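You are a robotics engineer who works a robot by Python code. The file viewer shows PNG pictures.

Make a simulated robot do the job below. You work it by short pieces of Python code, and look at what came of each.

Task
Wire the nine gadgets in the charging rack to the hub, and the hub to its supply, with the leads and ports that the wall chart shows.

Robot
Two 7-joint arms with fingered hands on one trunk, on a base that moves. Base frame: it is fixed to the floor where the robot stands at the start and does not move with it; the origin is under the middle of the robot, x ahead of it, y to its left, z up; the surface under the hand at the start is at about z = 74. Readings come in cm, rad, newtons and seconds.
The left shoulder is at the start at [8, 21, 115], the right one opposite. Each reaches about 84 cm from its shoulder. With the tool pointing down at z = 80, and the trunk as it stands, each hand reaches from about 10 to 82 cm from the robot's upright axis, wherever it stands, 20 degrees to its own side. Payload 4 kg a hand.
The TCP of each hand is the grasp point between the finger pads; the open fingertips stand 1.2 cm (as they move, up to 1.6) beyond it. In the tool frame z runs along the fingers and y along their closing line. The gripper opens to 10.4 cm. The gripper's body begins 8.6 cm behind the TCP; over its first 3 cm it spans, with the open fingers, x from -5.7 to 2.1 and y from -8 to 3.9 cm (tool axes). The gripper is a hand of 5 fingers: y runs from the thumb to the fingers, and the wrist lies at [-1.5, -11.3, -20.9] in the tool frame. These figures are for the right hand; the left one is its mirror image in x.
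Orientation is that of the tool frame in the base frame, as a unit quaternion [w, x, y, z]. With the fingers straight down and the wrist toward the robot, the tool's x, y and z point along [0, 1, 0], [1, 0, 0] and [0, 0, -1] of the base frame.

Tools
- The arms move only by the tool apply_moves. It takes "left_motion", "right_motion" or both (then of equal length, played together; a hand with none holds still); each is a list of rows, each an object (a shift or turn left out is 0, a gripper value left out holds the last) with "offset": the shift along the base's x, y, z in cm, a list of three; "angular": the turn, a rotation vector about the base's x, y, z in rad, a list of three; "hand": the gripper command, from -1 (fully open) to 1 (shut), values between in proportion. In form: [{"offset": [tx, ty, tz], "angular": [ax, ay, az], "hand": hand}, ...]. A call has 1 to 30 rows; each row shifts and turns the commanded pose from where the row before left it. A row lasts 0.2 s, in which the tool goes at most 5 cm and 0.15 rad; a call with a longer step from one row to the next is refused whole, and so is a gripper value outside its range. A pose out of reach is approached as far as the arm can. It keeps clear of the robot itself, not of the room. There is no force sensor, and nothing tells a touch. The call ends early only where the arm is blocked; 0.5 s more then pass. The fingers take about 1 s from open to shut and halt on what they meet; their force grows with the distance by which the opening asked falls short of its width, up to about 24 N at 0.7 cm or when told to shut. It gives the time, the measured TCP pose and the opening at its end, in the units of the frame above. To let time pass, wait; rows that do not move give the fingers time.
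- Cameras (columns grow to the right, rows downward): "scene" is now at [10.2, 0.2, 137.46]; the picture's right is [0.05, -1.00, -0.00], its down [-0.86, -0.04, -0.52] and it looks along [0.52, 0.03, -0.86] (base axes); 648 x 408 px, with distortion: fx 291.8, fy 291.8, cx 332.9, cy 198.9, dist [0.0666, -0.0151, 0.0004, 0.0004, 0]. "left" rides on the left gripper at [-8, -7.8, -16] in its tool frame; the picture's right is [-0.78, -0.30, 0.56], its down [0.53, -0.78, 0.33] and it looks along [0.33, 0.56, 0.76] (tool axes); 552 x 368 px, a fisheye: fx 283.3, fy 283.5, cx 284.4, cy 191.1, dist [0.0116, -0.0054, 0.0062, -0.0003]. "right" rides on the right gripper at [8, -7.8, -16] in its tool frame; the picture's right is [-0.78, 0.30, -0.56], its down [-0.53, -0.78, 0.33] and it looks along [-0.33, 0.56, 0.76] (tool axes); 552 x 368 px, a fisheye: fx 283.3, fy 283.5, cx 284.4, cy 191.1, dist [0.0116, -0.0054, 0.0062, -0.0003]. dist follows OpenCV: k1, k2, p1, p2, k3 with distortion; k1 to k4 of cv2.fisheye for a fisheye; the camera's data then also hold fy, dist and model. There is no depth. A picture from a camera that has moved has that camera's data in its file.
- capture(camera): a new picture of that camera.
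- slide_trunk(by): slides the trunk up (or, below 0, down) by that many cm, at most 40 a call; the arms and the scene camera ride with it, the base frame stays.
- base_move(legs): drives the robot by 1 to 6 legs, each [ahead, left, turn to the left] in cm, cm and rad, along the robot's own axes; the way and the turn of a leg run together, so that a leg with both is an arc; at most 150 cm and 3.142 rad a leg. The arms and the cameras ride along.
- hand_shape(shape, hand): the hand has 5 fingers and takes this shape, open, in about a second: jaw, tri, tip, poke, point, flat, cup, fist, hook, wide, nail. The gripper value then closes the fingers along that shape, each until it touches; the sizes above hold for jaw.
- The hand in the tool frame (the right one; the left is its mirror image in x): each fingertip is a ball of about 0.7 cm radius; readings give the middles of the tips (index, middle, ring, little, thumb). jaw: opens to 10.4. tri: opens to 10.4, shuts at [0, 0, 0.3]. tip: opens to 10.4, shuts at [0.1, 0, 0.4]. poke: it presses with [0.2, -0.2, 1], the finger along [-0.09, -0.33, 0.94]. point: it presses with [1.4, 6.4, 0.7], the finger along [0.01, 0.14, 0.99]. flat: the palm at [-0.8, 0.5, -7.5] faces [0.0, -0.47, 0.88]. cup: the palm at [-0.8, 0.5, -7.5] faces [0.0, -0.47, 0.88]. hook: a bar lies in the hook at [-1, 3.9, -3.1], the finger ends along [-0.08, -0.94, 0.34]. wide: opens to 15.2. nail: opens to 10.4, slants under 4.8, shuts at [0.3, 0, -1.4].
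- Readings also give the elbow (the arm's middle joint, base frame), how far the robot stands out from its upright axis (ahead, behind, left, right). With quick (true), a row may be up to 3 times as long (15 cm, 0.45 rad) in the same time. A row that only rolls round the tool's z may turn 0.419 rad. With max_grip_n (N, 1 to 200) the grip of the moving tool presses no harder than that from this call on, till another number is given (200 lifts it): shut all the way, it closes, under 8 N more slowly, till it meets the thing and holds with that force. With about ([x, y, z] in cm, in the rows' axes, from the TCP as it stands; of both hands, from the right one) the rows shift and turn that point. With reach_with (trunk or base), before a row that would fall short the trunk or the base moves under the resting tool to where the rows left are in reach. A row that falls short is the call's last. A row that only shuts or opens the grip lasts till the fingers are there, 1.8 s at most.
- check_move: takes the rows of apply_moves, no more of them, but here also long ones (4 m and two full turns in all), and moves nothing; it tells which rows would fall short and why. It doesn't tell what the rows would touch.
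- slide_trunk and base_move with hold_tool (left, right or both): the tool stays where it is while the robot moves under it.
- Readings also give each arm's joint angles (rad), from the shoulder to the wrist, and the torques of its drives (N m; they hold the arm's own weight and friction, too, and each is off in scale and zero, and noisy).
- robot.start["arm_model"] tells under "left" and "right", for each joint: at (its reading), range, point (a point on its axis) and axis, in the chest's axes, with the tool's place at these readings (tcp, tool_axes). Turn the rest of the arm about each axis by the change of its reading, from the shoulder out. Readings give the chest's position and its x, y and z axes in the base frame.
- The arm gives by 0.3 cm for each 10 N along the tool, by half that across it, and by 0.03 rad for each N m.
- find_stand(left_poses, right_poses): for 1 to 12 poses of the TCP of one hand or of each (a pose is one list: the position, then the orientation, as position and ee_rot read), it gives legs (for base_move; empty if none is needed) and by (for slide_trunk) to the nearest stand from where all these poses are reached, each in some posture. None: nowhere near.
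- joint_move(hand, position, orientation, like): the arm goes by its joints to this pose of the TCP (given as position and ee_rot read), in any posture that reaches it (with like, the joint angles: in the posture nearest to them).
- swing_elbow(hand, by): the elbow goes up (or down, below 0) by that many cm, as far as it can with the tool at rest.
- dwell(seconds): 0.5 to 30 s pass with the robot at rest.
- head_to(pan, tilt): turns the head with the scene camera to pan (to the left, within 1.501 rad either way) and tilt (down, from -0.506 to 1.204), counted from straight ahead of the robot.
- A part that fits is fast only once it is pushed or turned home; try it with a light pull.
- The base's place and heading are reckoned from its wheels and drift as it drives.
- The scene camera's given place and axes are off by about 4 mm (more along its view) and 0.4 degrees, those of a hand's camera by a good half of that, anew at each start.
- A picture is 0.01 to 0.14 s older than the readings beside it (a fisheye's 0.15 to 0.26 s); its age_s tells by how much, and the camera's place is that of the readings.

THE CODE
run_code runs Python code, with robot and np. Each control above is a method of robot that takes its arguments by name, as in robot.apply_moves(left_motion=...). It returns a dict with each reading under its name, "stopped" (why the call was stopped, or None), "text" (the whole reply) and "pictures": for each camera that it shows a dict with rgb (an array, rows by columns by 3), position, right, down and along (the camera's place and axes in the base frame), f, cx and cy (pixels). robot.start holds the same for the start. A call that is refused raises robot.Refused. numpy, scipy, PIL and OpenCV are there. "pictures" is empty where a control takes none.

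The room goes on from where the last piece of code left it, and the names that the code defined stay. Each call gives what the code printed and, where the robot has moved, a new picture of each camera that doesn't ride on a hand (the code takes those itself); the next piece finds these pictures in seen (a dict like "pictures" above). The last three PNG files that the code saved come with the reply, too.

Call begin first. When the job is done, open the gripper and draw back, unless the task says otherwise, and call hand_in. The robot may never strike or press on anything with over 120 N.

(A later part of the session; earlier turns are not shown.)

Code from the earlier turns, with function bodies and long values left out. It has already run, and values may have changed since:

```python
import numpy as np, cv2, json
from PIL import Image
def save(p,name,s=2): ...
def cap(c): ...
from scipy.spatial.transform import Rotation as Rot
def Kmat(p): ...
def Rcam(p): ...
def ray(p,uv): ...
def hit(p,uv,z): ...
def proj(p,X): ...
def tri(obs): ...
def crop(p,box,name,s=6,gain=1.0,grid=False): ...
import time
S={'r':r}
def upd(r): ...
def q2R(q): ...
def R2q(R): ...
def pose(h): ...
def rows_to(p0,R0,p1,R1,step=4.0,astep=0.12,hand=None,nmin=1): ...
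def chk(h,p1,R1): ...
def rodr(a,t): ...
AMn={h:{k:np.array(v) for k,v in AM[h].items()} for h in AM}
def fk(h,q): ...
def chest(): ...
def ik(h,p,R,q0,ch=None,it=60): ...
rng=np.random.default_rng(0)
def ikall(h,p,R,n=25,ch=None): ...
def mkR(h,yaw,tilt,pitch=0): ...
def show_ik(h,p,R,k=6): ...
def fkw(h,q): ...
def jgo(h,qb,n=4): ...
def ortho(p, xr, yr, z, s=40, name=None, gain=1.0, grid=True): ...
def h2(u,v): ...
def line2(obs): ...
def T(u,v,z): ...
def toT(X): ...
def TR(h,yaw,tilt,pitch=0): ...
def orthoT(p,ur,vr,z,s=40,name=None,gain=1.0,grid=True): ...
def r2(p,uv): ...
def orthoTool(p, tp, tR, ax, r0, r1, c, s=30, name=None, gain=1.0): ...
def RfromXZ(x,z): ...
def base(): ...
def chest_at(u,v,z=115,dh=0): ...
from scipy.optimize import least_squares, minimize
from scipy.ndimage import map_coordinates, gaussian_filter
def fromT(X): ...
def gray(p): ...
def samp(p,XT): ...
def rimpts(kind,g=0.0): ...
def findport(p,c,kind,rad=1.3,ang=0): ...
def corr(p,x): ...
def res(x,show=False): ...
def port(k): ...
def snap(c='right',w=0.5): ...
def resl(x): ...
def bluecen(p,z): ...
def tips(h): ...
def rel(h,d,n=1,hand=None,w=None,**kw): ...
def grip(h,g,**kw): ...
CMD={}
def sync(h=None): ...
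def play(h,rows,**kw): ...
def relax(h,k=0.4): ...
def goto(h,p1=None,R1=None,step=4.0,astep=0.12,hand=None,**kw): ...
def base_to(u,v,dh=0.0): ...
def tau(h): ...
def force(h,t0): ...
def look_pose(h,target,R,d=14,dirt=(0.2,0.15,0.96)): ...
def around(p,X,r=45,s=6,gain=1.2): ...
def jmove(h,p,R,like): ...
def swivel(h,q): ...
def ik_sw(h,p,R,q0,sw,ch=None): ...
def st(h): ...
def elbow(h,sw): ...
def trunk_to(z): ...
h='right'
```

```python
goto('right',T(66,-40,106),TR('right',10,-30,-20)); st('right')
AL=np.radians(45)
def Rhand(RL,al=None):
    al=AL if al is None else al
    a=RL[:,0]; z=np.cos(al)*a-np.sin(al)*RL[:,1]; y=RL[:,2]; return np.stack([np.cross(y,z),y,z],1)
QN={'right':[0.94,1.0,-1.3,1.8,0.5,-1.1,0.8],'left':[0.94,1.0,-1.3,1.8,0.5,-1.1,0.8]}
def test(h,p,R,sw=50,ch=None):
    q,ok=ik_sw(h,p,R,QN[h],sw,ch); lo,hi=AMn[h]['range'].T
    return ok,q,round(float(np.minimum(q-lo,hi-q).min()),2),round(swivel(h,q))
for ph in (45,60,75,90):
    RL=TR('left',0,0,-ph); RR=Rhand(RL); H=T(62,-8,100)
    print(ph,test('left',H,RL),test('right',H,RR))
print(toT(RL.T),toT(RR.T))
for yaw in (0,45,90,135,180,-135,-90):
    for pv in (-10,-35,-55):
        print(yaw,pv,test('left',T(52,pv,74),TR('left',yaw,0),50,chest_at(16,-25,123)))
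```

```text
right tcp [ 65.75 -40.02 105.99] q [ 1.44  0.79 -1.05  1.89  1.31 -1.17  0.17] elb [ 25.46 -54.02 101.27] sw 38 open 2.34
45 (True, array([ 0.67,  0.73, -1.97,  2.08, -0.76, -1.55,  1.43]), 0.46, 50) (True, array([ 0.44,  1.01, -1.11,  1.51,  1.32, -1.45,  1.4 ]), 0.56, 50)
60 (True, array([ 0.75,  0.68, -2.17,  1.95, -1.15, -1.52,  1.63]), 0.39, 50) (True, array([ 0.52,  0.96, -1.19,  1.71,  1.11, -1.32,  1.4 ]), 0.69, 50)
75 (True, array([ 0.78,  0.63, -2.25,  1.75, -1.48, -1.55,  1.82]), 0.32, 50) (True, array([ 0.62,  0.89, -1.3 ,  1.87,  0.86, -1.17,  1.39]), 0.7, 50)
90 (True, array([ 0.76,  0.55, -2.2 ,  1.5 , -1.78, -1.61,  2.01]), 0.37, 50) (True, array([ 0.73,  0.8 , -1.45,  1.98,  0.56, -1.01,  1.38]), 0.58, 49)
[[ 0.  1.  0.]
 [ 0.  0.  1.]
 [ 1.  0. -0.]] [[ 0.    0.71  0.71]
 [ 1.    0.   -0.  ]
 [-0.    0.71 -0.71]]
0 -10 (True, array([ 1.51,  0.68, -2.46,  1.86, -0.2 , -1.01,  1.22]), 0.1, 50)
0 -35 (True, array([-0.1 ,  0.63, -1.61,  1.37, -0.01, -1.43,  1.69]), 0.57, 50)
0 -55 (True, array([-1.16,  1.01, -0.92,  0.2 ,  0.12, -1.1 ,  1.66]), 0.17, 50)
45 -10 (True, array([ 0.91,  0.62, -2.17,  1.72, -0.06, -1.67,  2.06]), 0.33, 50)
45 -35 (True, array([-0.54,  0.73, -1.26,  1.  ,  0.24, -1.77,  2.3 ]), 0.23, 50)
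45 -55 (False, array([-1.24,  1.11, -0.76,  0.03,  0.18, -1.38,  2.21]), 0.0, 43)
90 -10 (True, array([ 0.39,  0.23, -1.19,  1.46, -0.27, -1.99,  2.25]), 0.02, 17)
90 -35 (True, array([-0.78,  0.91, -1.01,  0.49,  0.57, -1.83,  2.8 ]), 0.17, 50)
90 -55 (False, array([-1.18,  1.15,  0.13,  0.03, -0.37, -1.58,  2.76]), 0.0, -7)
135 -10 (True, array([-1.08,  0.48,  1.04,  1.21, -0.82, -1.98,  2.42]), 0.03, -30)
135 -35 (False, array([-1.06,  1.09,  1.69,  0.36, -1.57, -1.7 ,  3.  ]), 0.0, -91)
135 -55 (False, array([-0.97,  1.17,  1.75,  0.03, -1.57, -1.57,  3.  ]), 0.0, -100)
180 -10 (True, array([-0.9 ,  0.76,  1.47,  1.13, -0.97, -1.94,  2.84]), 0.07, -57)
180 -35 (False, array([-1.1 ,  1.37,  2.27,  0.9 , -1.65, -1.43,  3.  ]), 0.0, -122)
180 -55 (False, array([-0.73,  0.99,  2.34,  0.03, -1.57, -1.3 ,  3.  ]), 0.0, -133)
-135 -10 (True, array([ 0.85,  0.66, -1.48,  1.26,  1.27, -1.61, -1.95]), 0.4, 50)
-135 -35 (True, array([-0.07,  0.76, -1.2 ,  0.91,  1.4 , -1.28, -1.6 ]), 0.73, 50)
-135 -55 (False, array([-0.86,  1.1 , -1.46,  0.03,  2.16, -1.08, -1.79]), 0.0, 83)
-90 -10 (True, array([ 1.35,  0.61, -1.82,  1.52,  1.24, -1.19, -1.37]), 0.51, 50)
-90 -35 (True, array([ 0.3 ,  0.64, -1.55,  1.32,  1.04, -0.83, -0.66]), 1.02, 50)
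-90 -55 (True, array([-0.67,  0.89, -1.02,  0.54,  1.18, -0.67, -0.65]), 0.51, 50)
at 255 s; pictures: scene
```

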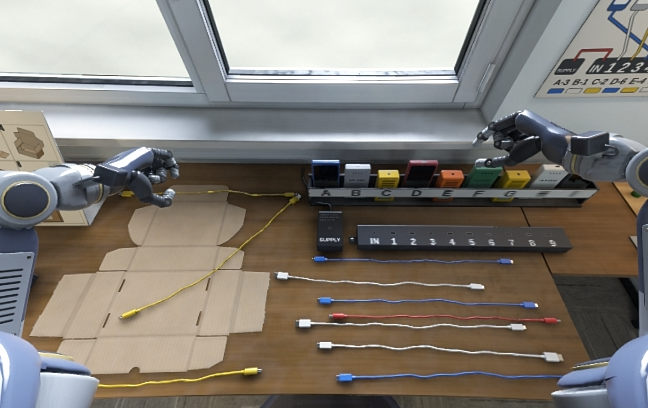

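```python
TABLE=74.15
def keep_elbow(h,sw=35,up=10):
    s_=swivel(h,S['r'][h+'_joint angles'])
    if 3<s_<sw: upd(robot.swing_elbow(hand=h,by=up))
    elif s_<=3: print('!! elbow inward',h,round(s_))
def nail_hover(h,u,v,yaw,g,dz=1.6,z0=TABLE,pitch=0):
    R=TR(h,yaw,0,pitch); c=np.array([-0.25 if h=='left' else 0.25,-0.07,-0.5])
    grip(h,g,max_grip_n=200)
    goto(h,T(u,v,z0+dz)-R@c,R,step=3)
def down_touch(h,first,step=0.2,n=5,thr=2.0,verbose=True):
    rel(h,(0,0,-first),max(1,int(np.ceil(first/0.6)))); t0=tau(h); z0=toT(pose(h)[0])[2]
    for i in range(n):
        rel(h,(0,0,-step)); f=force(h,t0)
        if verbose: print('  z cmd %.2f meas %.2f'%(CMD[h][0][2],pose(h)[0][2]),f)
        if f[2]>thr: return True
    return False
h='left'
goto(h,T(56,4,86),TR(h,-6,0)); keep_elbow(h); st(h)
nail_hover(h,53.25,0.75,-6.5,0.48); st(h)
pb=snap(h); a=orthoT(pb,(48,58),(-5,5),75.05,45); print(tips(h))
down_touch(h,1.2)
pb=snap(h); b=orthoT(pb,(48,58),(-5,5),75.05,45); print(tips(h))
Image.fromarray(np.hstack([a,b])).save('a.png')
```

```text
goto err left [-0.43 -0.22  0.05]
left tcp [55.57  3.78 86.05] q [ 1.57  0.54 -2.04  2.12  0.15 -1.28  0.57] elb [22.71 24.95 98.13] sw 36 open 2.56
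left tcp [53.27  1.01 75.45] q [ 1.51  0.63 -2.38  1.87 -0.1  -0.98  0.99] elb [ 24.13  27.68 100.03] sw 46 open 2.65
[[55.35  0.43 76.72]
 [51.15  1.08 77.04]]
  z cmd 73.93 meas 73.84 [-1.33  1.02  1.69]
  z cmd 73.73 meas 73.68 [-1.33  0.71  2.95]
[[55.57  0.18 74.91]
 [51.37  0.83 75.23]]
at 262 s; pictures: scene, a.png
```

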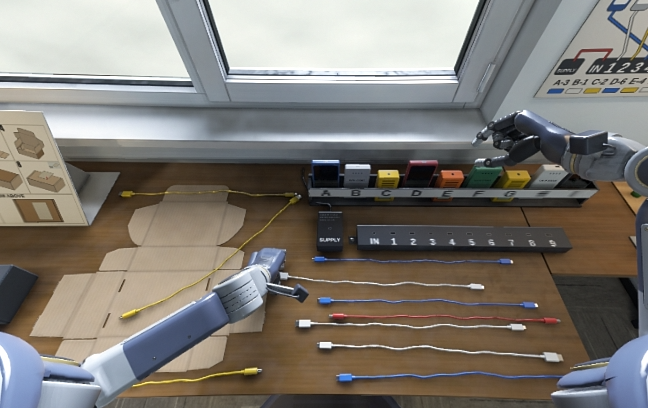

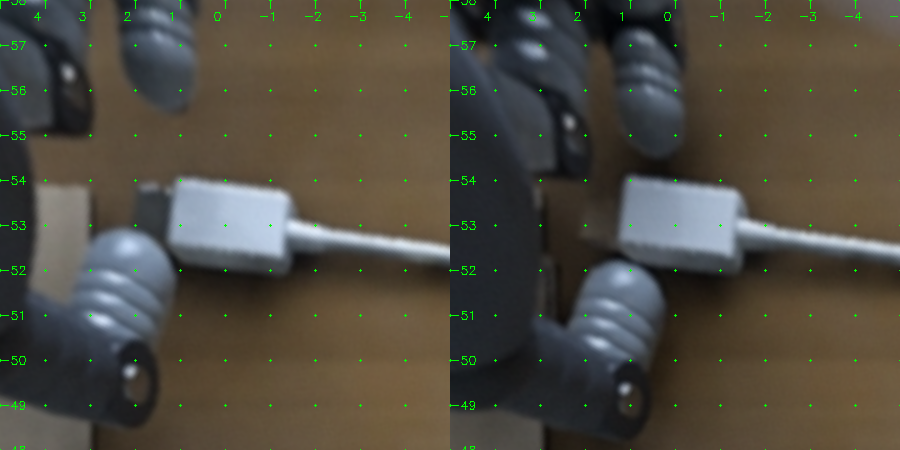

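```python
rel(h,(-0.1,-0.3,0.3),1,w=(0,-np.radians(3),0))
rel(h,(0,0,-0.3)); print(tips(h))
print(grip(h,1.0,max_grip_n=5),tips(h))
pb=snap(h); a=around(pb,pose(h)[0],50,5); print(S['r']['left_opening'])
rel(h,(0,0,3.2),4)
pb=snap(h); b=around(pb,pose(h)[0],50,5); print(S['r']['left_opening'],S['r']['left_fingertips'])
Image.fromarray(np.hstack([a,b])).save('a.png')
```

```text
[[55.28  0.11 75.04]
 [51.07  0.78 75.15]]
1.06 [[54.31  0.34 75.02]
 [51.68  0.57 75.18]]
1.04
1.02 [[-0.27, 1.13, -1.24], [0.93, -0.38, -5.66], [2.52, -0.57, -6.45], [3.58, -0.68, -6.89], [-0.34, -1.5, -1.52]]
at 267 s; pictures: scene, a.png
```

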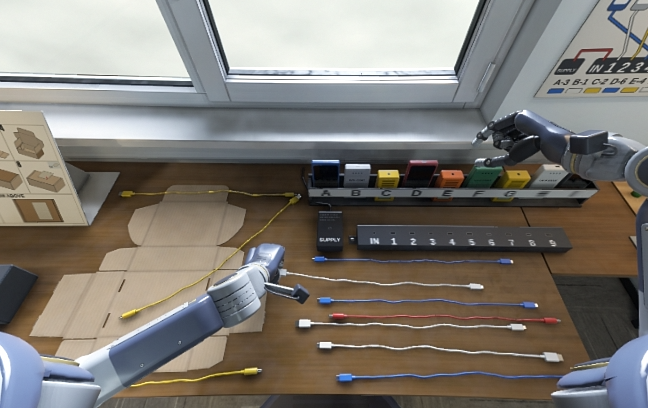

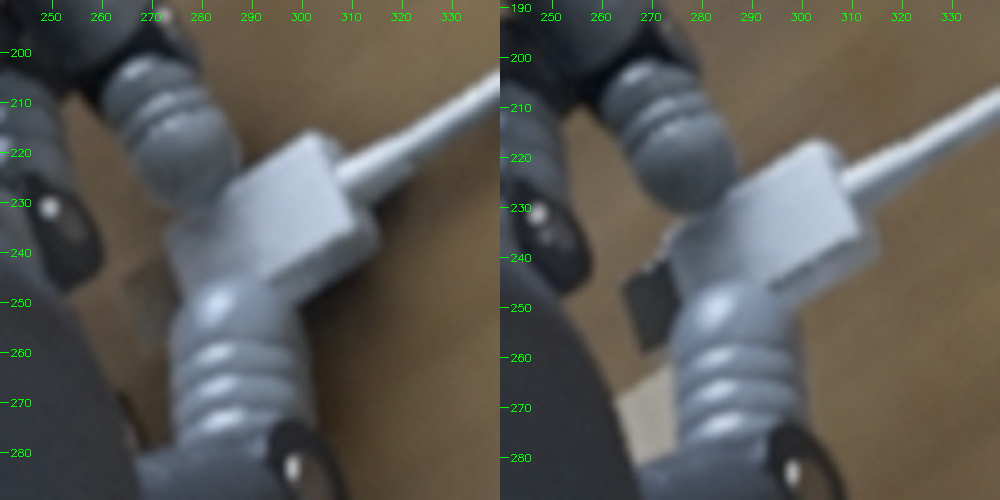

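```python
RL=TR('left',-10,0,-50)
goto('left',T(54,-2,84),TR('left',-8,0,-15),step=2)
goto('left',T(58,-5,92),RL,step=2,astep=0.08); st('left')
DIM={'A':(1.55,0.9,1.2,0.45,0.95),'C':(1.15,0.75,0.83,0.26,0.65),'O':(1.1,1.1,0.55,0.55,0.95)}  # w,t,mw,mt,ml ; body 2.6 long
def plug_edges(kind):
    # plug frame: origin at centre of body's front face, x to tip, y width, z thickness
    w,t,mw,mt,ml=DIM[kind]; E=[]
    for x0,x1,a,b in [(-2.6,0,w/2,t/2),(0,ml,mw/2,mt/2)]:
        if kind=='O': c=[(a*np.cos(s),a*np.sin(s)) for s in np.linspace(0,2*np.pi,12,endpoint=False)]
        else: c=[(a,b),(-a,b),(-a,-b),(a,-b)]
        for i in range(len(c)):
            j=(i+1)%len(c)
            E+=[((x0,*c[i]),(x0,*c[j])),((x1,*c[i]),(x1,*c[j]))]
            if kind!='O': E.append(((x0,*c[i]),(x1,*c[i])))
    E.append(((-2.6,0,0),(-3.5,0,0)))
    return np.array(E)
def view(p,X,r=40,s=6,gain=1.2,segs=(),pts=()):
    u,v=proj(p,X)[0]; H,W=p['rgb'].shape[:2]; x0=int(np.clip(u-r,0,W-2*r)); y0=int(np.clip(v-r,0,H-2*r))
    a=np.ascontiguousarray(crop(p,(x0,y0,x0+2*r,y0+2*r),None,s,gain,grid=True))
    f=lambda uv:tuple(int(round(((uv[i]-(x0,y0)[i]+.5)*s-.5)*16)) for i in (0,1))
    for E,col in segs:
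        uv=proj(p,E.reshape(-1,3)).reshape(-1,2,2)
        for e in uv: cv2.line(a,f(e[0]),f(e[1]),col,1,cv2.LINE_AA,4)
    for P,col in pts:
        for uv in proj(p,P): cv2.circle(a,f(uv),40,col,-1,cv2.LINE_AA,4)
    return a
def wire(kind,P,R): return plug_edges(kind)@R.T+P
def out(ims,name='a.png'):
    if isinstance(ims[0],list): Image.fromarray(np.vstack([np.hstack(r) for r in ims])).save(name)
    else: Image.fromarray(np.hstack(ims)).save(name)
pL,RLm=pose('left'); P=pL+RLm@np.array([0.4,-0.15,-1.0]); RP=RLm.copy()
RR=Rhand(RL); pin=P-1.65*RL[:,0]
grip('right',0.45)
tgtR=pin-RR@np.array([0.15,-0.05,0.35])
goto('right',tgtR-9*RR[:,2],RR); st('right')
goto('right',tgtR-4*RR[:,2],RR,step=2); st('right')
pl_=snap('left'); pr_=snap('right',0)
out([[view(pl_,P-RL[:,0],segs=[(wire('A',P,RP),(255,0,0))]),view(pr_,P-RL[:,0],segs=[(wire('A',P,RP),(255,0,0))])],[view(pl_,P-RL[:,0],80,3),view(pr_,P-RL[:,0],80,3)]])
```

```text
left tcp [58.27 -5.14 92.12] q [ 1.08  0.82 -2.56  1.98 -1.16 -1.33  1.86] elb [ 34.17  29.71 103.74] sw 60 open 0.98
right tcp [ 60.52 -13.6   97.35] q [ 0.72  0.81 -1.19  1.79  1.1  -1.44  1.48] elb [ 39.34 -48.65 101.59] sw 44 open 2.64
right tcp [58.48 -9.65 95.04] q [ 0.66  0.73 -1.26  1.82  0.97 -1.38  1.55] elb [ 38.69 -46.73 100.24] sw 42 open 2.64
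at 275 s; pictures: scene, a.png
```

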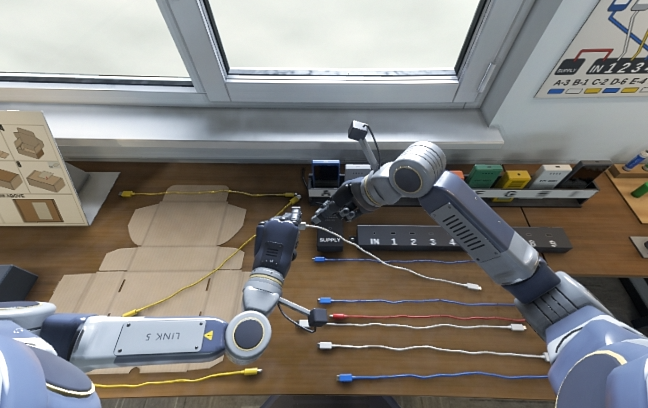

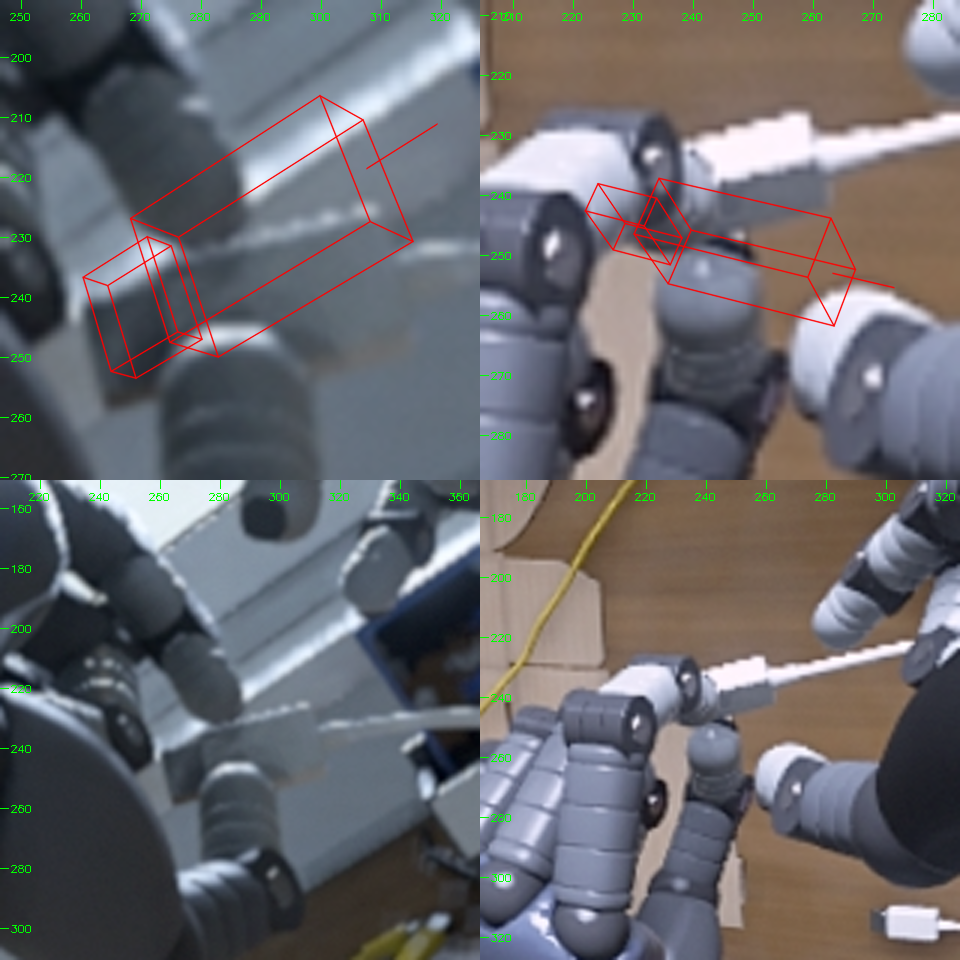

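```python
def vpx(p,X,r,s,px):
    u,v=proj(p,X)[0]; H,W=p['rgb'].shape[:2]; x0=int(np.clip(u-r,0,W-2*r)); y0=int(np.clip(v-r,0,H-2*r))
    return np.array([(px[0]%(2*r*s)+.5)/s-.5+x0,(px[1]%(2*r*s)+.5)/s-.5+y0])
def fitplug(P0,R0,obs,sp=0.4,sr=(0.15,0.4,0.15)):
    def f(x):
        P=P0+R0@x[:3]; R=R0@Rot.from_rotvec(x[3:]).as_matrix()
        return np.r_[np.concatenate([proj(p,P+R@np.array(m,float))[0]-uv for p,m,uv in obs]),x[:3]/sp,x[3:]/np.array(sr)]
    s=least_squares(f,np.zeros(6)); print('fit',s.x[:3],np.degrees(s.x[3:]),'res',f(s.x)[:-6])
    return P0+R0@s.x[:3],R0@Rot.from_rotvec(s.x[3:]).as_matrix()
X=P-RL[:,0]
ob=[(pl_,(-2.6,0.775,-0.45),vpx(pl_,X,40,6,(378,210))),(pl_,(-3.5,0,0),vpx(pl_,X,40,6,(465,252))),(pl_,(0.95,0.6,-0.22),vpx(pl_,X,40,6,(85,300))),(pl_,(0.95,-0.6,-0.22),vpx(pl_,X,40,6,(105,408))),
    (pr_,(-2.6,0.775,-0.45),vpx(pr_,X,40,6,(812,160))),(pr_,(-2.6,0.775,0.45),vpx(pr_,X,40,6,(806,113))),(pr_,(-2.6,-0.775,-0.45),vpx(pr_,X,40,6,(828,205))),(pr_,(-3.5,0,0),vpx(pr_,X,40,6,(878,140)))]
P2,R2=fitplug(P,RP,ob)
out([view(pl_,X,segs=[(wire('A',P2,R2),(255,0,0))]),view(pr_,X,segs=[(wire('A',P2,R2),(255,0,0))])])
```

```text
fit [ 0.55 -0.26  0.52] [-6.36 31.27  4.31] res [-0.59 -1.13  0.52  0.85 -1.87  1.   -1.01 -0.29  1.35  0.37  0.14 -1.17  1.52 -0.14  0.79  0.02]
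at 275 s; pictures: a.png
```

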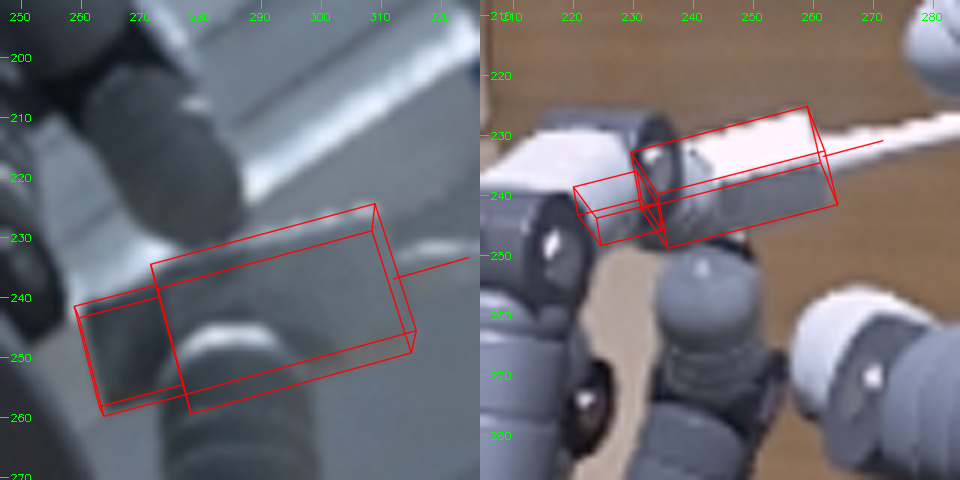

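```python
RR=Rhand(R2); pin=P2-1.8*R2[:,0]
tgtR=pin-RR@np.array([0.15,-0.05,0.3])
print(toT(RR.T),test('right',tgtR,RR))
goto('right',tgtR-4*RR[:,2],RR,step=2); st('right')
goto('right',tgtR,RR,step=1); st('right')
pl_=snap('left'); pr_=snap('right',0)
tp=fromT(tips('right'))
out([view(p,pin,50,5,segs=[(wire('A',P2,R2),(255,0,0))],pts=[(tp,(0,255,0)),([pin],(0,0,255))]) for p in (pl_,pr_)])
```

```text
[[ 0.23  0.5   0.83]
 [ 0.81  0.38 -0.45]
 [-0.54  0.78 -0.32]] (True, array([ 0.71,  0.72, -1.44,  1.46,  1.58, -0.95,  0.66]), 1.05, 49)
right tcp [60.45 -8.99 92.74] q [ 0.68  0.62 -1.17  1.44  1.48 -1.18  0.61] elb [ 36.5  -45.05  97.99] sw 37 open 2.64
right tcp [58.23 -5.95 91.56] q [ 0.67  0.57 -1.24  1.48  1.41 -1.1   0.66] elb [ 35.52 -44.35  97.14] sw 36 open 2.64
at 278 s; pictures: scene, a.png
```

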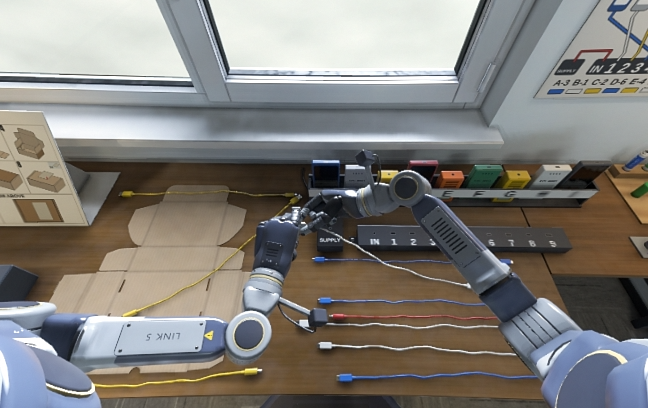

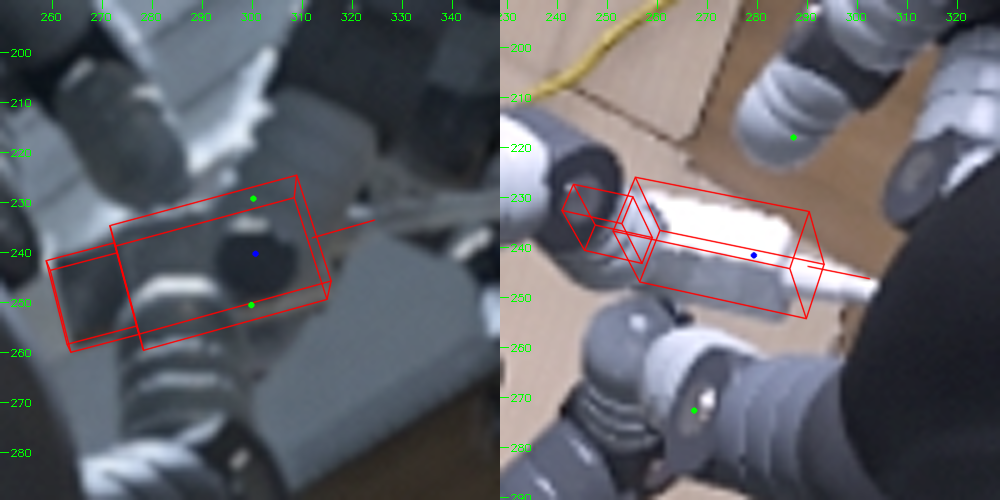

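```python
print(grip('right',1.0,max_grip_n=200),S['r']['right_fingertips'])
p1_=snap('right')
print(grip('left',0.5,max_grip_n=200))
play('left',rows_to(CMD['left'][0],CMD['left'][1],CMD['left'][0]+2*RL[:,0]-2.5*RL[:,2],CMD['left'][1],1))
play('left',rows_to(CMD['left'][0],CMD['left'][1],CMD['left'][0]+4*RL[:,0],CMD['left'][1],2))
pl_=snap('left'); pr_=snap('right',0); print(S['r']['right_opening'],S['r']['right_fingertips'])
out([view(p,pin,45,5) for p in (p1_,pr_,pl_)])
```

```text
0.15 [[0.24, 0.57, 0.44], [-0.91, -0.21, -5.36], [-2.43, -0.72, -6.11], [-3.64, -0.79, -6.58], [-0.02, -0.97, 0.33]]
2.58
!! short left [ 1.35 -1.93 -1.47] ['left hand out of reach, approached as far as the arm can: row 1 (row 1: joint 3 at its end (1 is at the shoulder); short by 0.4 cm and 0.0 rad)']
!! short left [-0.48 -3.77  0.13] ['left hand out of reach, approached as far as the arm can: row 1 (row 1: joint 3 at its end (1 is at the shoulder); short by 1.8 cm and 0.0 rad)']
0.12 [[0.24, 0.57, 0.44], [-0.86, -0.27, -5.94], [-2.49, -0.33, -6.49], [-3.69, -0.54, -7.0], [-0.1, -1.02, 0.27]]
at 283 s; pictures: scene, a.png
```

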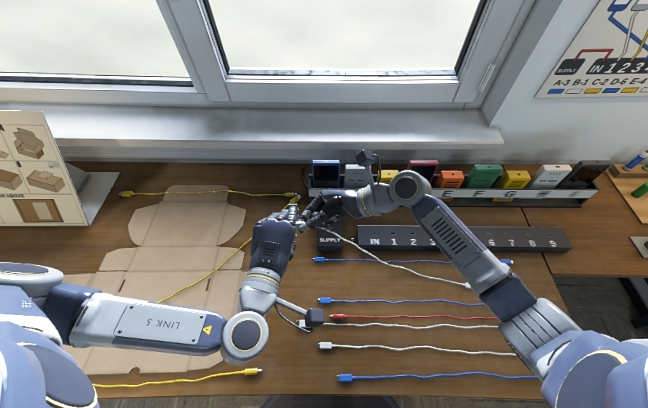

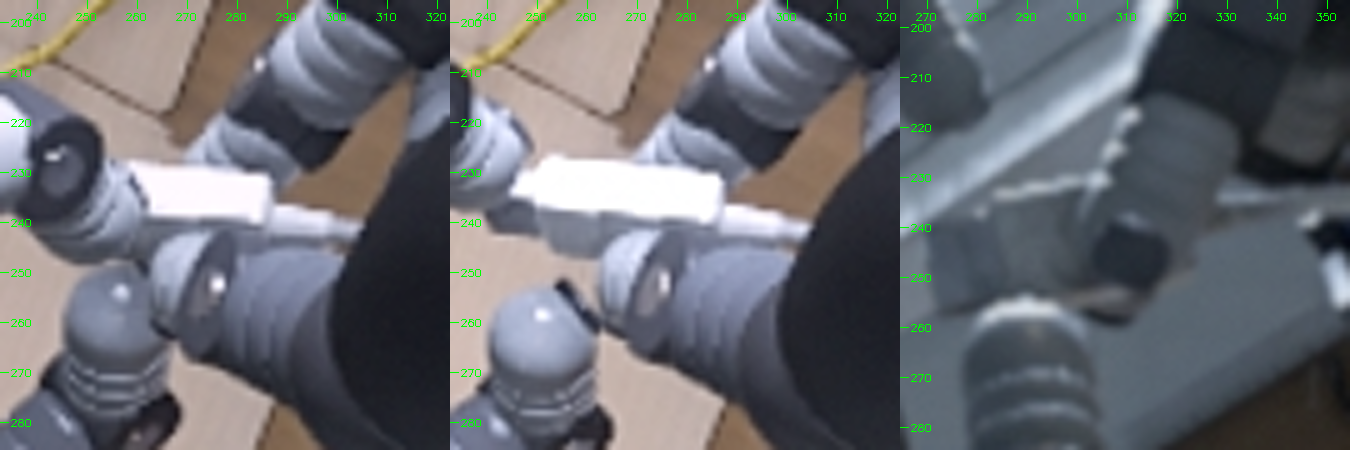

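```python
upd(robot.swing_elbow(hand='left',by=-5)); st('left')
goto('left',CMD['left'][0]+1.5*RL[:,0]-1.5*RL[:,2],step=1)
goto('left',CMD['left'][0]+8*RL[:,0],step=2); st('left')
pa=snap('right')
Rins=TR('right',0,45)
goto('left',T(62,20,96),TR('left',-40,0,-30)); st('left')
goto('right',T(57,-14,94),TR('right',0,0),step=2,astep=0.08); st('right')
pb=snap('right')
goto('right',T(57,-20,92),Rins,step=2,astep=0.08); st('right')
pc=snap('right')
out([view(p,p['tool'][0],45,5) for p in (pa,pb,pc)])
```

```text
left tcp [58.1  -4.52 92.35] q [ 0.97  0.9  -2.56  2.   -1.1  -1.43  1.92] elb [ 37.32  29.72 105.57] sw 69 open 2.59
!! short left [ 0.83 -1.72 -0.86] ['left hand out of reach, approached as far as the arm can: row 1 (row 1: joint 3 at its end (1 is at the shoulder); short by 0.6 cm and 0.0 rad)']
goto err left [ 0.83 -1.72 -0.86]
!! short left [-1.2  -7.65  0.18] ['left hand out of reach, approached as far as the arm can: row 1 (row 1: joint 3 at its end (1 is at the shoulder); short by 1.7 cm and 0.0 rad)']
goto err left [-1.2  -7.65  0.18]
left tcp [58.29 -4.33 92.59] q [ 1.    0.9  -2.56  2.   -1.11 -1.4   1.9 ] elb [ 36.51  30.12 105.4 ] sw 68 open 2.59
!! short left [ -3.64 -24.14  -3.41] ['left hand out of reach, approached as far as the arm can: row 1 (row 1: joint 3 at its end (1 is at the shoulder); short by 3.4 cm and 0.087 rad)']
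goto err left [ -3.64 -24.14  -3.41]
left tcp [58.36 -4.14 92.59] q [ 0.99  0.91 -2.56  2.   -1.1  -1.41  1.91] elb [ 37.06  30.25 106.25] sw 70 open 2.59
right tcp [ 57.05 -13.94  94.09] q [ 0.37  0.98 -1.54  2.01  0.38 -1.77  1.4 ] elb [ 47.23 -44.06 106.52] sw 60 open 0.1
right tcp [ 56.99 -20.01  92.21] q [-0.07  1.4  -1.98  1.67  0.83 -2.02  1.53] elb [ 54.29 -32.8  119.12] sw 99 open 0.1
at 293 s; pictures: scene, a.png
```

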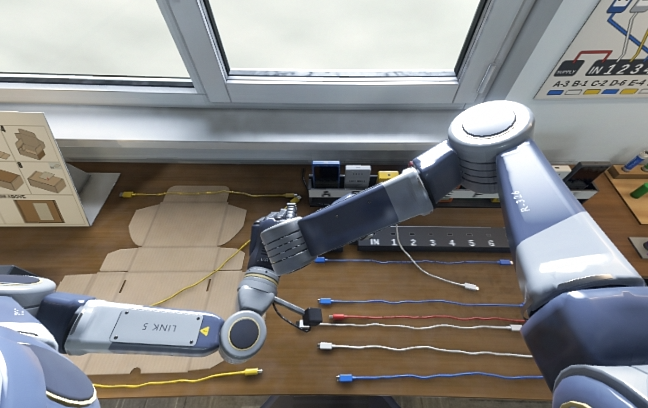

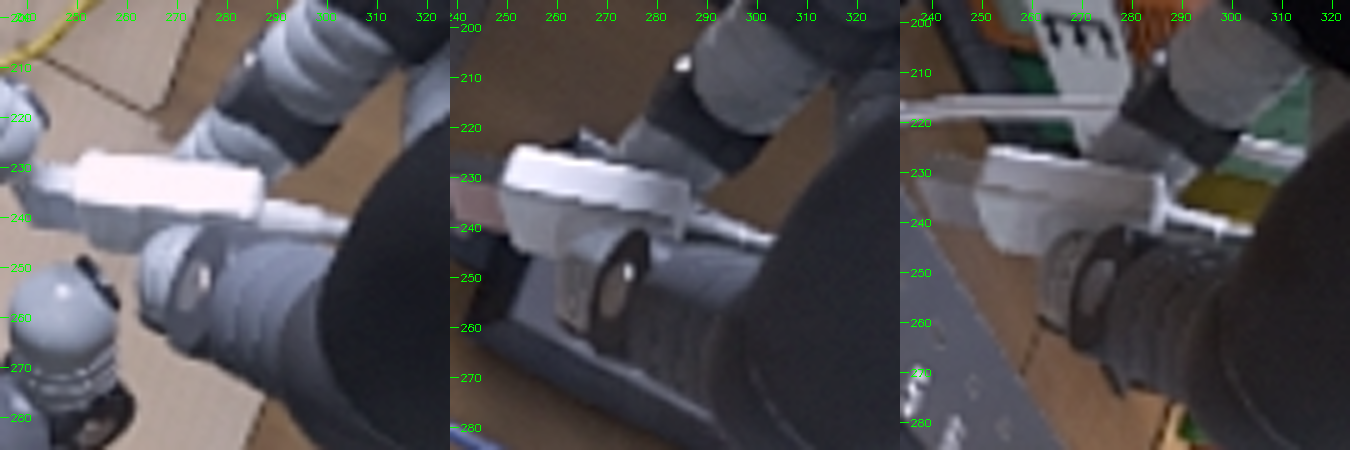

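```python
class Halt(Exception): pass
def play(h,rows,soft=False,**kw):
    for i in range(0,len(rows),30):
        r=upd(robot.apply_moves(**{h+'_motion':rows[i:i+30]},**kw))
        for row in rows[i:i+30]:
            CMD[h][0]=CMD[h][0]+np.array(row.get('offset',[0,0,0])); CMD[h][1]=Rot.from_rotvec(row.get('angular',[0,0,0])).as_matrix()@CMD[h][1]
        p,R=pose(h); msg=[l for l in r['text'].split('\n') if 'short' in l or 'block' in l]
        if r.get('stopped') or msg or np.linalg.norm(p-CMD[h][0])>1.8 or np.linalg.norm(Rot.from_matrix(R@CMD[h][1].T).as_rotvec())>0.1:
            print('!! short',h,toT(p-CMD[h][0]),msg); sync(h); st(h)
            if not soft: raise Halt()
            break
    return r
goto('right',T(57,-45,92),step=2); st('right')
r=upd(robot.swing_elbow(hand='left',by=-12)); print(r['text'][:300]); st('left')
```

```text
right tcp [ 56.98 -45.06  91.83] q [ 0.74  1.68 -2.38  2.12  0.47 -1.57  1.49] elb [ 45.24 -54.21 127.48] sw 123 open 0.09
time_s: 296.7
left_position: [58.19, 4.33, 92.53]
left_ee_rot: [0.303, 0.65, 0.63, 0.298]
left_opening: 2.59
left_shape: nail
left_fingertips: [[-0.15, 2.03, -1.28], [0.93, -0.47, -4.74], [2.5, -0.67, -5.46], [3.7, -0.82, -6.13], [-0.26, -2.12, -1.52]]
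left_joint angles: [0.993, 0.909, -2.562, 2.007
left tcp [58.21 -4.12 92.53] q [ 0.99  0.91 -2.56  2.01 -1.1  -1.41  1.91] elb [ 37.26  30.12 105.57] sw 69 open 2.59
at 297 s; pictures: scene
```

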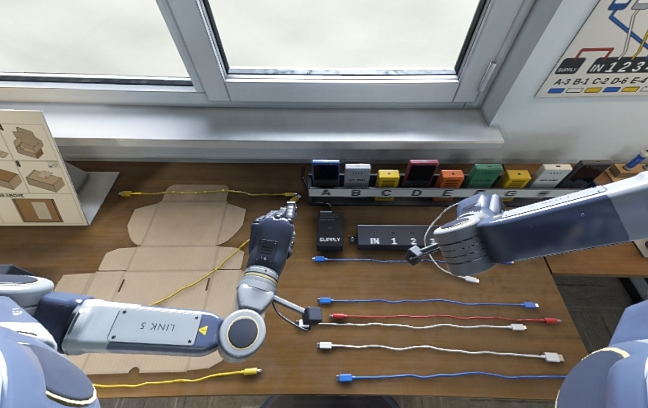

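```python
goto('left',T(64,0,98),TR('left',-10,0,-15)); st('left')
goto('left',T(66,14,98),TR('left',-20,-10,-15)); st('left')
for bu,dv,cz in [(16,35,123),(16,45,123),(16,55,123),(16,45,115),(10,45,115),(10,35,115),(16,45,130)]:
    for tg in [(64.5,79.5),(78.5,92)]:
        for sw in (40,70):
            ok,q,m,s_=test('right',T(tg[0],-dv,tg[1]),Rins,sw,chest_at(bu,0,cz))
            ch=chest_at(bu,0,cz); print(bu,dv,cz,tg,ok,q,m,s_,toT(ch[1]@fk('right',q)[2][3]+ch[0]))
```

```text
left tcp [63.84  0.09 98.12] q [ 0.91  1.4  -1.84  2.15  0.39 -1.13  1.38] elb [ 40.79  33.52 118.78] sw 88 open 2.59
left tcp [66.07 13.84 98.06] q [ 1.47  1.05 -1.5   1.87  1.23 -0.87  0.03] elb [ 25.05  34.59 108.18] sw 63 open 2.59
16 35 123 (64.5, 79.5) True [ 1.29  0.49 -1.78  1.56 -0.48 -1.21  0.42] 0.58 40 [ 26.64 -35.37  96.8 ]
16 35 123 (64.5, 79.5) True [ 1.1   0.84 -2.    1.56 -0.21 -1.34  0.78] 0.56 70 [ 33.16 -42.13 103.67]
16 35 123 (78.5, 92) True [ 0.59  0.79 -1.02  1.3  -0.22 -1.33  0.15] 0.67 40 [ 40.61 -33.73 101.23]
16 35 123 (78.5, 92) True [ 0.7   1.09 -1.51  1.3   0.12 -1.35  0.48] 0.66 70 [ 43.36 -39.6  109.1 ]
16 45 123 (64.5, 79.5) True [ 1.5   0.5  -1.67  1.5  -0.39 -0.94  0.2 ] 0.36 41 [ 23.45 -35.65  96.88]
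16 45 123 (64.5, 79.5) True [ 1.38  0.84 -1.94  1.5  -0.23 -1.05  0.59] 0.49 70 [ 27.06 -43.71 103.66]
16 45 123 (78.5, 92) True [ 0.78  0.81 -0.99  1.24 -0.13 -1.14 -0.01] 0.87 40 [ 38.27 -36.85 101.68]
16 45 123 (78.5, 92) True [ 0.9   1.1  -1.49  1.24  0.16 -1.14  0.33] 0.87 70 [ 39.49 -42.96 109.31]
16 55 123 (64.5, 79.5) True [ 1.5   0.54 -1.39  1.33 -0.2  -0.7  -0.1 ] 0.37 40 [ 23.58 -36.09  97.13]
16 55 123 (64.5, 79.5) True [ 1.49  0.86 -1.8   1.33 -0.14 -0.75  0.38] 0.38 70 [ 24.43 -43.99 103.82]
16 55 123 (78.5, 92) True [ 0.88  0.88 -0.91  1.06 -0.   -0.93 -0.19] 0.99 40 [ 37.53 -39.17 103.13]
16 55 123 (78.5, 92) True [ 1.    1.13 -1.43  1.06  0.25 -0.9   0.14] 0.87 70 [ 37.35 -44.65 109.96]
16 45 115 (64.5, 79.5) True [ 1.46  0.57 -1.55  1.71 -0.23 -1.13  0.03] 0.4 40 [ 24.21 -37.2   89.8 ]
16 45 115 (64.5, 79.5) True [ 1.39  0.96 -1.84  1.71 -0.05 -1.19  0.45] 0.47 70 [ 26.96 -45.73  98.32]
16 45 115 (78.5, 92) True [ 0.76  0.93 -0.91  1.34 -0.03 -1.31 -0.11] 0.69 40 [ 40.29 -38.11  96.22]
16 45 115 (78.5, 92) True [ 0.91  1.23 -1.4   1.34  0.29 -1.27  0.22] 0.74 70 [ 40.22 -44.24 104.66]
10 45 115 (64.5, 79.5) True [ 1.13  0.63 -1.28  1.5  -0.21 -1.12  0.04] 0.74 40 [ 24.1  -37.27  90.5 ]
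10 45 115 (64.5, 79.5) True [ 1.17  0.98 -1.7   1.5   0.01 -1.15  0.43] 0.7 70 [ 26.48 -44.74  98.64]
10 45 115 (78.5, 92) True [ 0.58  1.05 -0.82  1.02 -0.03 -1.19 -0.1 ] 0.82 40 [ 38.82 -36.04  99.  ]
10 45 115 (78.5, 92) True [ 0.71  1.27 -1.33  1.02  0.32 -1.15  0.17] 0.86 70 [ 38.78 -41.01 105.9 ]
10 35 115 (64.5, 79.5) True [ 0.92  0.61 -1.35  1.56 -0.32 -1.35  0.24] 0.66 40 [ 27.14 -35.44  90.24]
10 35 115 (64.5, 79.5) True [ 0.93  0.97 -1.73  1.56 -0.01 -1.41  0.6 ] 0.6 70 [ 31.76 -42.15  98.52]
10 35 115 (78.5, 92) True [ 0.41  1.03 -0.84  1.09 -0.12 -1.36  0.05] 0.65 40 [ 40.78 -32.22  98.47]
10 35 115 (78.5, 92) True [ 0.54  1.27 -1.35  1.09  0.26 -1.34  0.32] 0.67 70 [ 41.81 -37.29 105.72]
16 45 130 (64.5, 79.5) True [ 1.44  0.44 -1.65  1.25 -0.57 -0.78  0.38] 0.43 40 [ 24.18 -33.94 102.97]
16 45 130 (64.5, 79.5) True [ 1.31  0.74 -1.97  1.25 -0.38 -0.92  0.74] 0.56 70 [ 28.   -41.39 108.36]
16 45 130 (78.5, 92) True [ 0.76  0.74 -1.03  1.09 -0.23 -0.98  0.12] 1.03 41 [ 37.4  -35.58 107.27]
16 45 130 (78.5, 92) True [ 0.86  0.99 -1.54  1.09  0.04 -1.    0.43] 1.0 70 [ 39.37 -41.19 113.69]
at 301 s; pictures: scene
```

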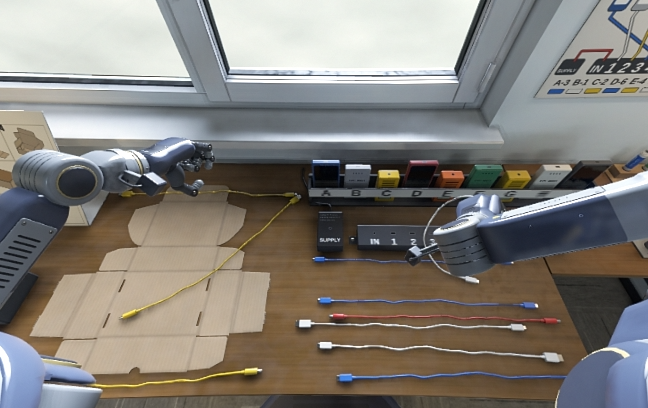

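```python
goto('right',T(60,-36,92),TR('right',0,0),step=2,astep=0.08); st('right')
upd(robot.swing_elbow(hand='right',by=-10)); st('right')
RPl=TR('left',-10,0,-35); RR=Rhand(RPl); H=T(60,-12,90)
print(test('right',H,RR))
goto('right',H,RR,step=2,astep=0.08); st('right')
RL=TR('left',-10,-10,-35)
goto('left',H+9*RL[:,0]+1.0*RL[:,2],RL,step=2); st('left')
pl_=snap('left'); pr_=snap('right',0)
def nominal(h='right'):
    p,R=pose(h); c,s=np.cos(AL),np.sin(AL)
    Rl=np.array([[s,0,c],[c,0,-s],[0,1,0]]).T   # a, w, n in tool axes
    return p+R@(np.array([0.1,-0.2,0.35])+1.8*Rl[:,0]),R@Rl
P,RP=nominal(); X=P-0.8*RP[:,0]
out([[view(p,X,36,7,segs=[(wire('A',P,RP),(255,0,0))]) for p in (pl_,pr_)],[view(p,X,36,7) for p in (pl_,pr_)]])
```

```text
right tcp [ 60.08 -35.93  92.23] q [ 1.15  1.63 -2.06  2.1   0.64 -0.87  1.39] elb [ 34.61 -61.24 125.69] sw 108 open 0.1
right tcp [ 60.09 -35.97  92.2 ] q [ 1.28  1.33 -1.87  2.1   0.64 -1.07  1.06] elb [ 30.94 -62.   116.24] sw 86 open 0.04
(True, array([ 0.68,  0.82, -1.33,  1.51,  1.29, -1.32,  1.41]), 0.68, 50)
right tcp [ 59.94 -11.75  90.05] q [ 0.71  0.96 -1.51  1.52  1.43 -1.18  1.46] elb [ 41.94 -51.01 105.87] sw 62 open 0.04
left tcp [61.88 -3.45 87.6 ] q [ 1.87  0.49 -2.52  1.94 -0.73 -0.53  1.27] elb [18.65 22.95 97.28] sw 28 open 2.59
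at 314 s; pictures: scene, a.png
```

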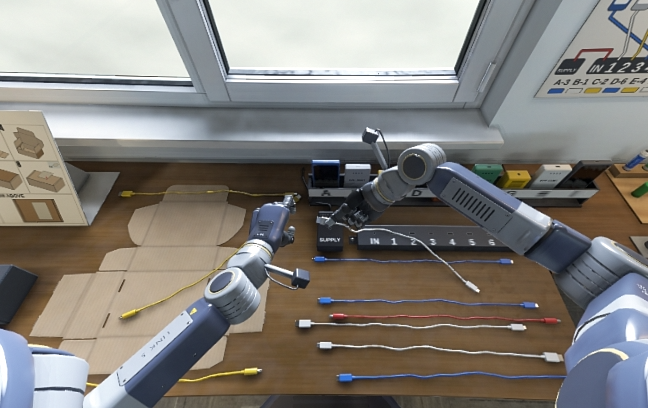

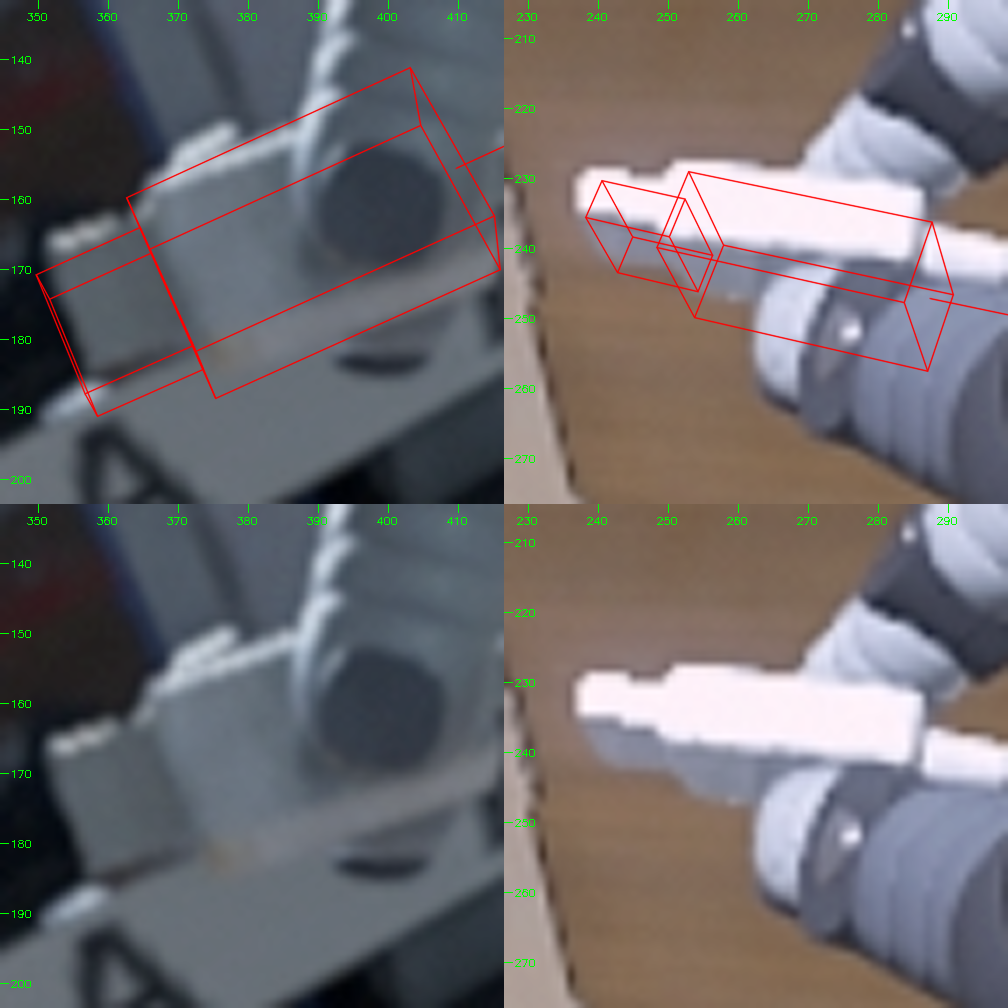

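```python
DIM={'A':(1.55,0.8,1.2,0.45,0.95),'C':(1.15,0.65,0.83,0.26,0.65),'O':(1.1,1.1,0.55,0.55,0.95)}
def vis_edges(kind,c):
    # c: camera in plug frame; returns list of (p0,p1,weight)
    w,t,mw,mt,ml=DIM[kind]; E=[]
    def cyl(x0,x1,r0,r1,ends=True,wt=1.0):
        ph=np.arctan2(c[2],c[1]); f=lambda x,r,s:np.array([x,r*np.cos(s),r*np.sin(s)])
        for s in (ph+np.pi/2,ph-np.pi/2): E.append((f(x0,r0,s),f(x1,r1,s),wt))
        if ends:
            for x,r,sg in ((x0,r0,-1),(x1,r1,1)):
                full=(c[0]-x)*sg>0; ss=np.linspace(ph-np.pi/2,ph+(3 if full else 1)*np.pi/2,7 if full else 4)
                for i in range(len(ss)-1): E.append((f(x,r,ss[i]),f(x,r,ss[i+1]),wt*(1 if (i>=3 or not full) else 0.4)))
    for x0,x1,a,b in [(-2.6,0,w/2,t/2),(0,ml,mw/2,mt/2)]:
        if kind=='O': cyl(x0,x1,a,a); continue
        lo=np.array([x0,-a,-b]);hi=np.array([x1,a,b]); bd=[lo,hi]
        fv=lambda ax,s:(c[ax]>hi[ax]) if s else (c[ax]<lo[ax])
        for ax in range(3):
            j,k=[i for i in range(3) if i!=ax]
            for sj in (0,1):
                for sk in (0,1):
                    nv=int(fv(j,sj))+int(fv(k,sk))
                    if nv==0: continue
                    p0=lo.copy();p1=hi.copy()
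                    p0[j]=p1[j]=bd[sj][j];p0[k]=p1[k]=bd[sk][k]
                    E.append((p0,p1,1.0 if nv==1 else 0.6))
    cyl(-3.4,-2.6,0.21,0.27,False,0.8)
    return E
def finger_balls(h,p=None):
    tp,tR=pose(h) if p is None else p['tool']; f=np.array(S['r'][h+'_fingertips']); B=[]
    s=1 if h=='right' else -1
    if S['r'][h+'_shape']=='nail':
        for k,sg in ((0,1),(4,-1)):
            for d in np.arange(0,3,0.5): B.append((f[k]+[0,sg*d,-0.1*d],0.8))
    else:
        for k,sg in ((0,1),(4,-1)):
            for d in np.arange(-0.2,5,0.5): B.append((f[k]+[0,sg*d*0.5,-0.85*d],0.8+0.03*d))
    for d in np.arange(0,4,1.): B.append((np.array([s*0.7,-2.8,-6-d]),1.7))
    return [(tp+tR@b,r) for b,r in B]
def edge_samples(kind,P,R,p,balls):
    c=(p['position']-P)@R; w,t=DIM[kind][:2]; pts=[];tan=[];gid=[];wts=[]
    for g,(a,b,wt) in enumerate(vis_edges(kind,c)):
        L=np.linalg.norm(b-a); n=max(2,int(L/0.1))
        for s in (np.arange(n)+.5)/n:
            x=a+(b-a)*s; d=c-x; d/=np.linalg.norm(d)
            q=x+d*np.linspace(0.08,3,30)[:,None]
            ins=(q[:,0]>-2.55)&(q[:,0]<-0.05)&((np.hypot(q[:,1],q[:,2])<w/2-0.05) if kind=='O' else ((abs(q[:,1])<w/2-0.04)&(abs(q[:,2])<t/2-0.04)))
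            if ins.any(): continue
            X=P+R@x; D=R@d
            if any((bc-X)@D>0 and np.linalg.norm(np.cross(bc-X,D))<br for bc,br in balls): continue
            pts.append(x);tan.append((b-a)/L);gid.append(g*4+int(s*L/0.9));wts.append(wt*L/n*np.linalg.norm(np.cross((b-a)/L,d)))
    return np.array(pts),np.array(tan),np.unique(gid,return_inverse=True)[1],np.array(wts)
def grads(p,sig):
    a=np.sqrt(p['rgb'].astype(np.float32)/255)*255
    gx=np.stack([gaussian_filter(a[...,k],sig,order=(0,1)) for k in range(3)],-1)*sig
    gy=np.stack([gaussian_filter(a[...,k],sig,order=(1,0)) for k in range(3)],-1)*sig
    return np.ascontiguousarray(gx),np.ascontiguousarray(gy)
def autofit(kind,P,R,ps,balls,sp=(0.3,0.3,0.3),sr=(8,8,8),pivot=(-1.0,0,0),rounds=((1.6,1.0),(1.0,0.5),(0.8,0.25)),N=700):
    P0,R0=P.copy(),R.copy(); pv=np.array(pivot,float); sig0=np.r_[sp,np.radians(sr)]; mu=np.zeros(6)
    if kind=='O': sig0[3]=1e-4
    def poses(x):
        Rs=R0@Rot.from_rotvec(x[:,3:]).as_matrix(); return P0+R0@pv+x[:,:3]@R0.T-Rs@pv,Rs
    for sg,sc in rounds:
        Pc,Rc=[a[0] for a in poses(mu[None])]; data=[]
        for p in ps:
            pts,tan,gid,wts=edge_samples(kind,Pc,Rc,p,balls)
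            if len(pts)==0: continue
            X=Pc+pts@Rc.T; d=proj(p,X+0.05*tan@Rc.T)-proj(p,X); d/=np.linalg.norm(d,axis=1,keepdims=True)
            M=np.zeros((len(pts),gid.max()+1)); M[np.arange(len(pts)),gid]=wts
            data.append((p,pts,np.c_[-d[:,1],d[:,0]],M,grads(p,sg)))
        Cv=np.diag((sig0*sc)**2)
        for it in range(9):
            x=rng.multivariate_normal(mu,Cv,N); x[0]=mu; Ps,Rs=poses(x); score=-0.15*((x/sig0)**2).sum(1)
            for p,pts,nr,M,(gx,gy) in data:
                uv=proj(p,(Ps[:,None]+np.einsum('nij,kj->nki',Rs,pts)).reshape(-1,3)).astype(np.float32).reshape(N,-1,2)
                g=cv2.remap(gx,uv[...,0],uv[...,1],cv2.INTER_LINEAR)*nr[None,:,0:1]+cv2.remap(gy,uv[...,0],uv[...,1],cv2.INTER_LINEAR)*nr[None,:,1:2]
                W=M.sum(0); m=np.linalg.norm(np.einsum('nkc,kg->ngc',g,M)/W[None,:,None],axis=2)
                score+=(np.log1p(m/3)*W).sum(1)
            k=np.argsort(-score)[:N//14]; mu=x[k].mean(0); Cv=np.cov(x[k].T)*1.2+np.diag((sig0*0.01)**2)
    Pc,Rc=[a[0] for a in poses(mu[None])]; print('autofit shift',mu[:3],'rot',np.degrees(mu[3:]),'score %.1f'%score.max())
    return Pc,Rc
def vwire(kind,P,R,p): 
    return np.array([[a,b] for a,b,w in vis_edges(kind,(p['position']-P)@R)])@R.T+P
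def showfit(kind,P,R,ps,r=36,s=6,name='a.png',both=False,gain=1.2):
    X=P-0.9*R[:,0]; row=[view(p,X,r,s,gain,segs=[(vwire(kind,P,R,p),(255,0,255))]) for p in ps]
    out([row,[view(p,X,r,s,gain) for p in ps]] if both else row,name)
t=time.time()
Pf,Rf=autofit('A',P,RP,[pl_,pr_],finger_balls('right'))
print(time.time()-t); showfit('A',Pf,Rf,[pl_,pr_],s=7)
tp,tR=pose('right'); print((Pf-tp)@tR,(tR.T@Rf).T)
```

```text
autofit shift [-0.05  0.16  0.23] rot [-3.45  7.33  3.67] score 44.9
7.635309457778931
[ 1.49 -0.1   1.42] [[ 0.74 -0.13  0.66]
 [ 0.66 -0.06 -0.75]
 [ 0.13  0.99  0.04]]
at 314 s; pictures: a.png
```

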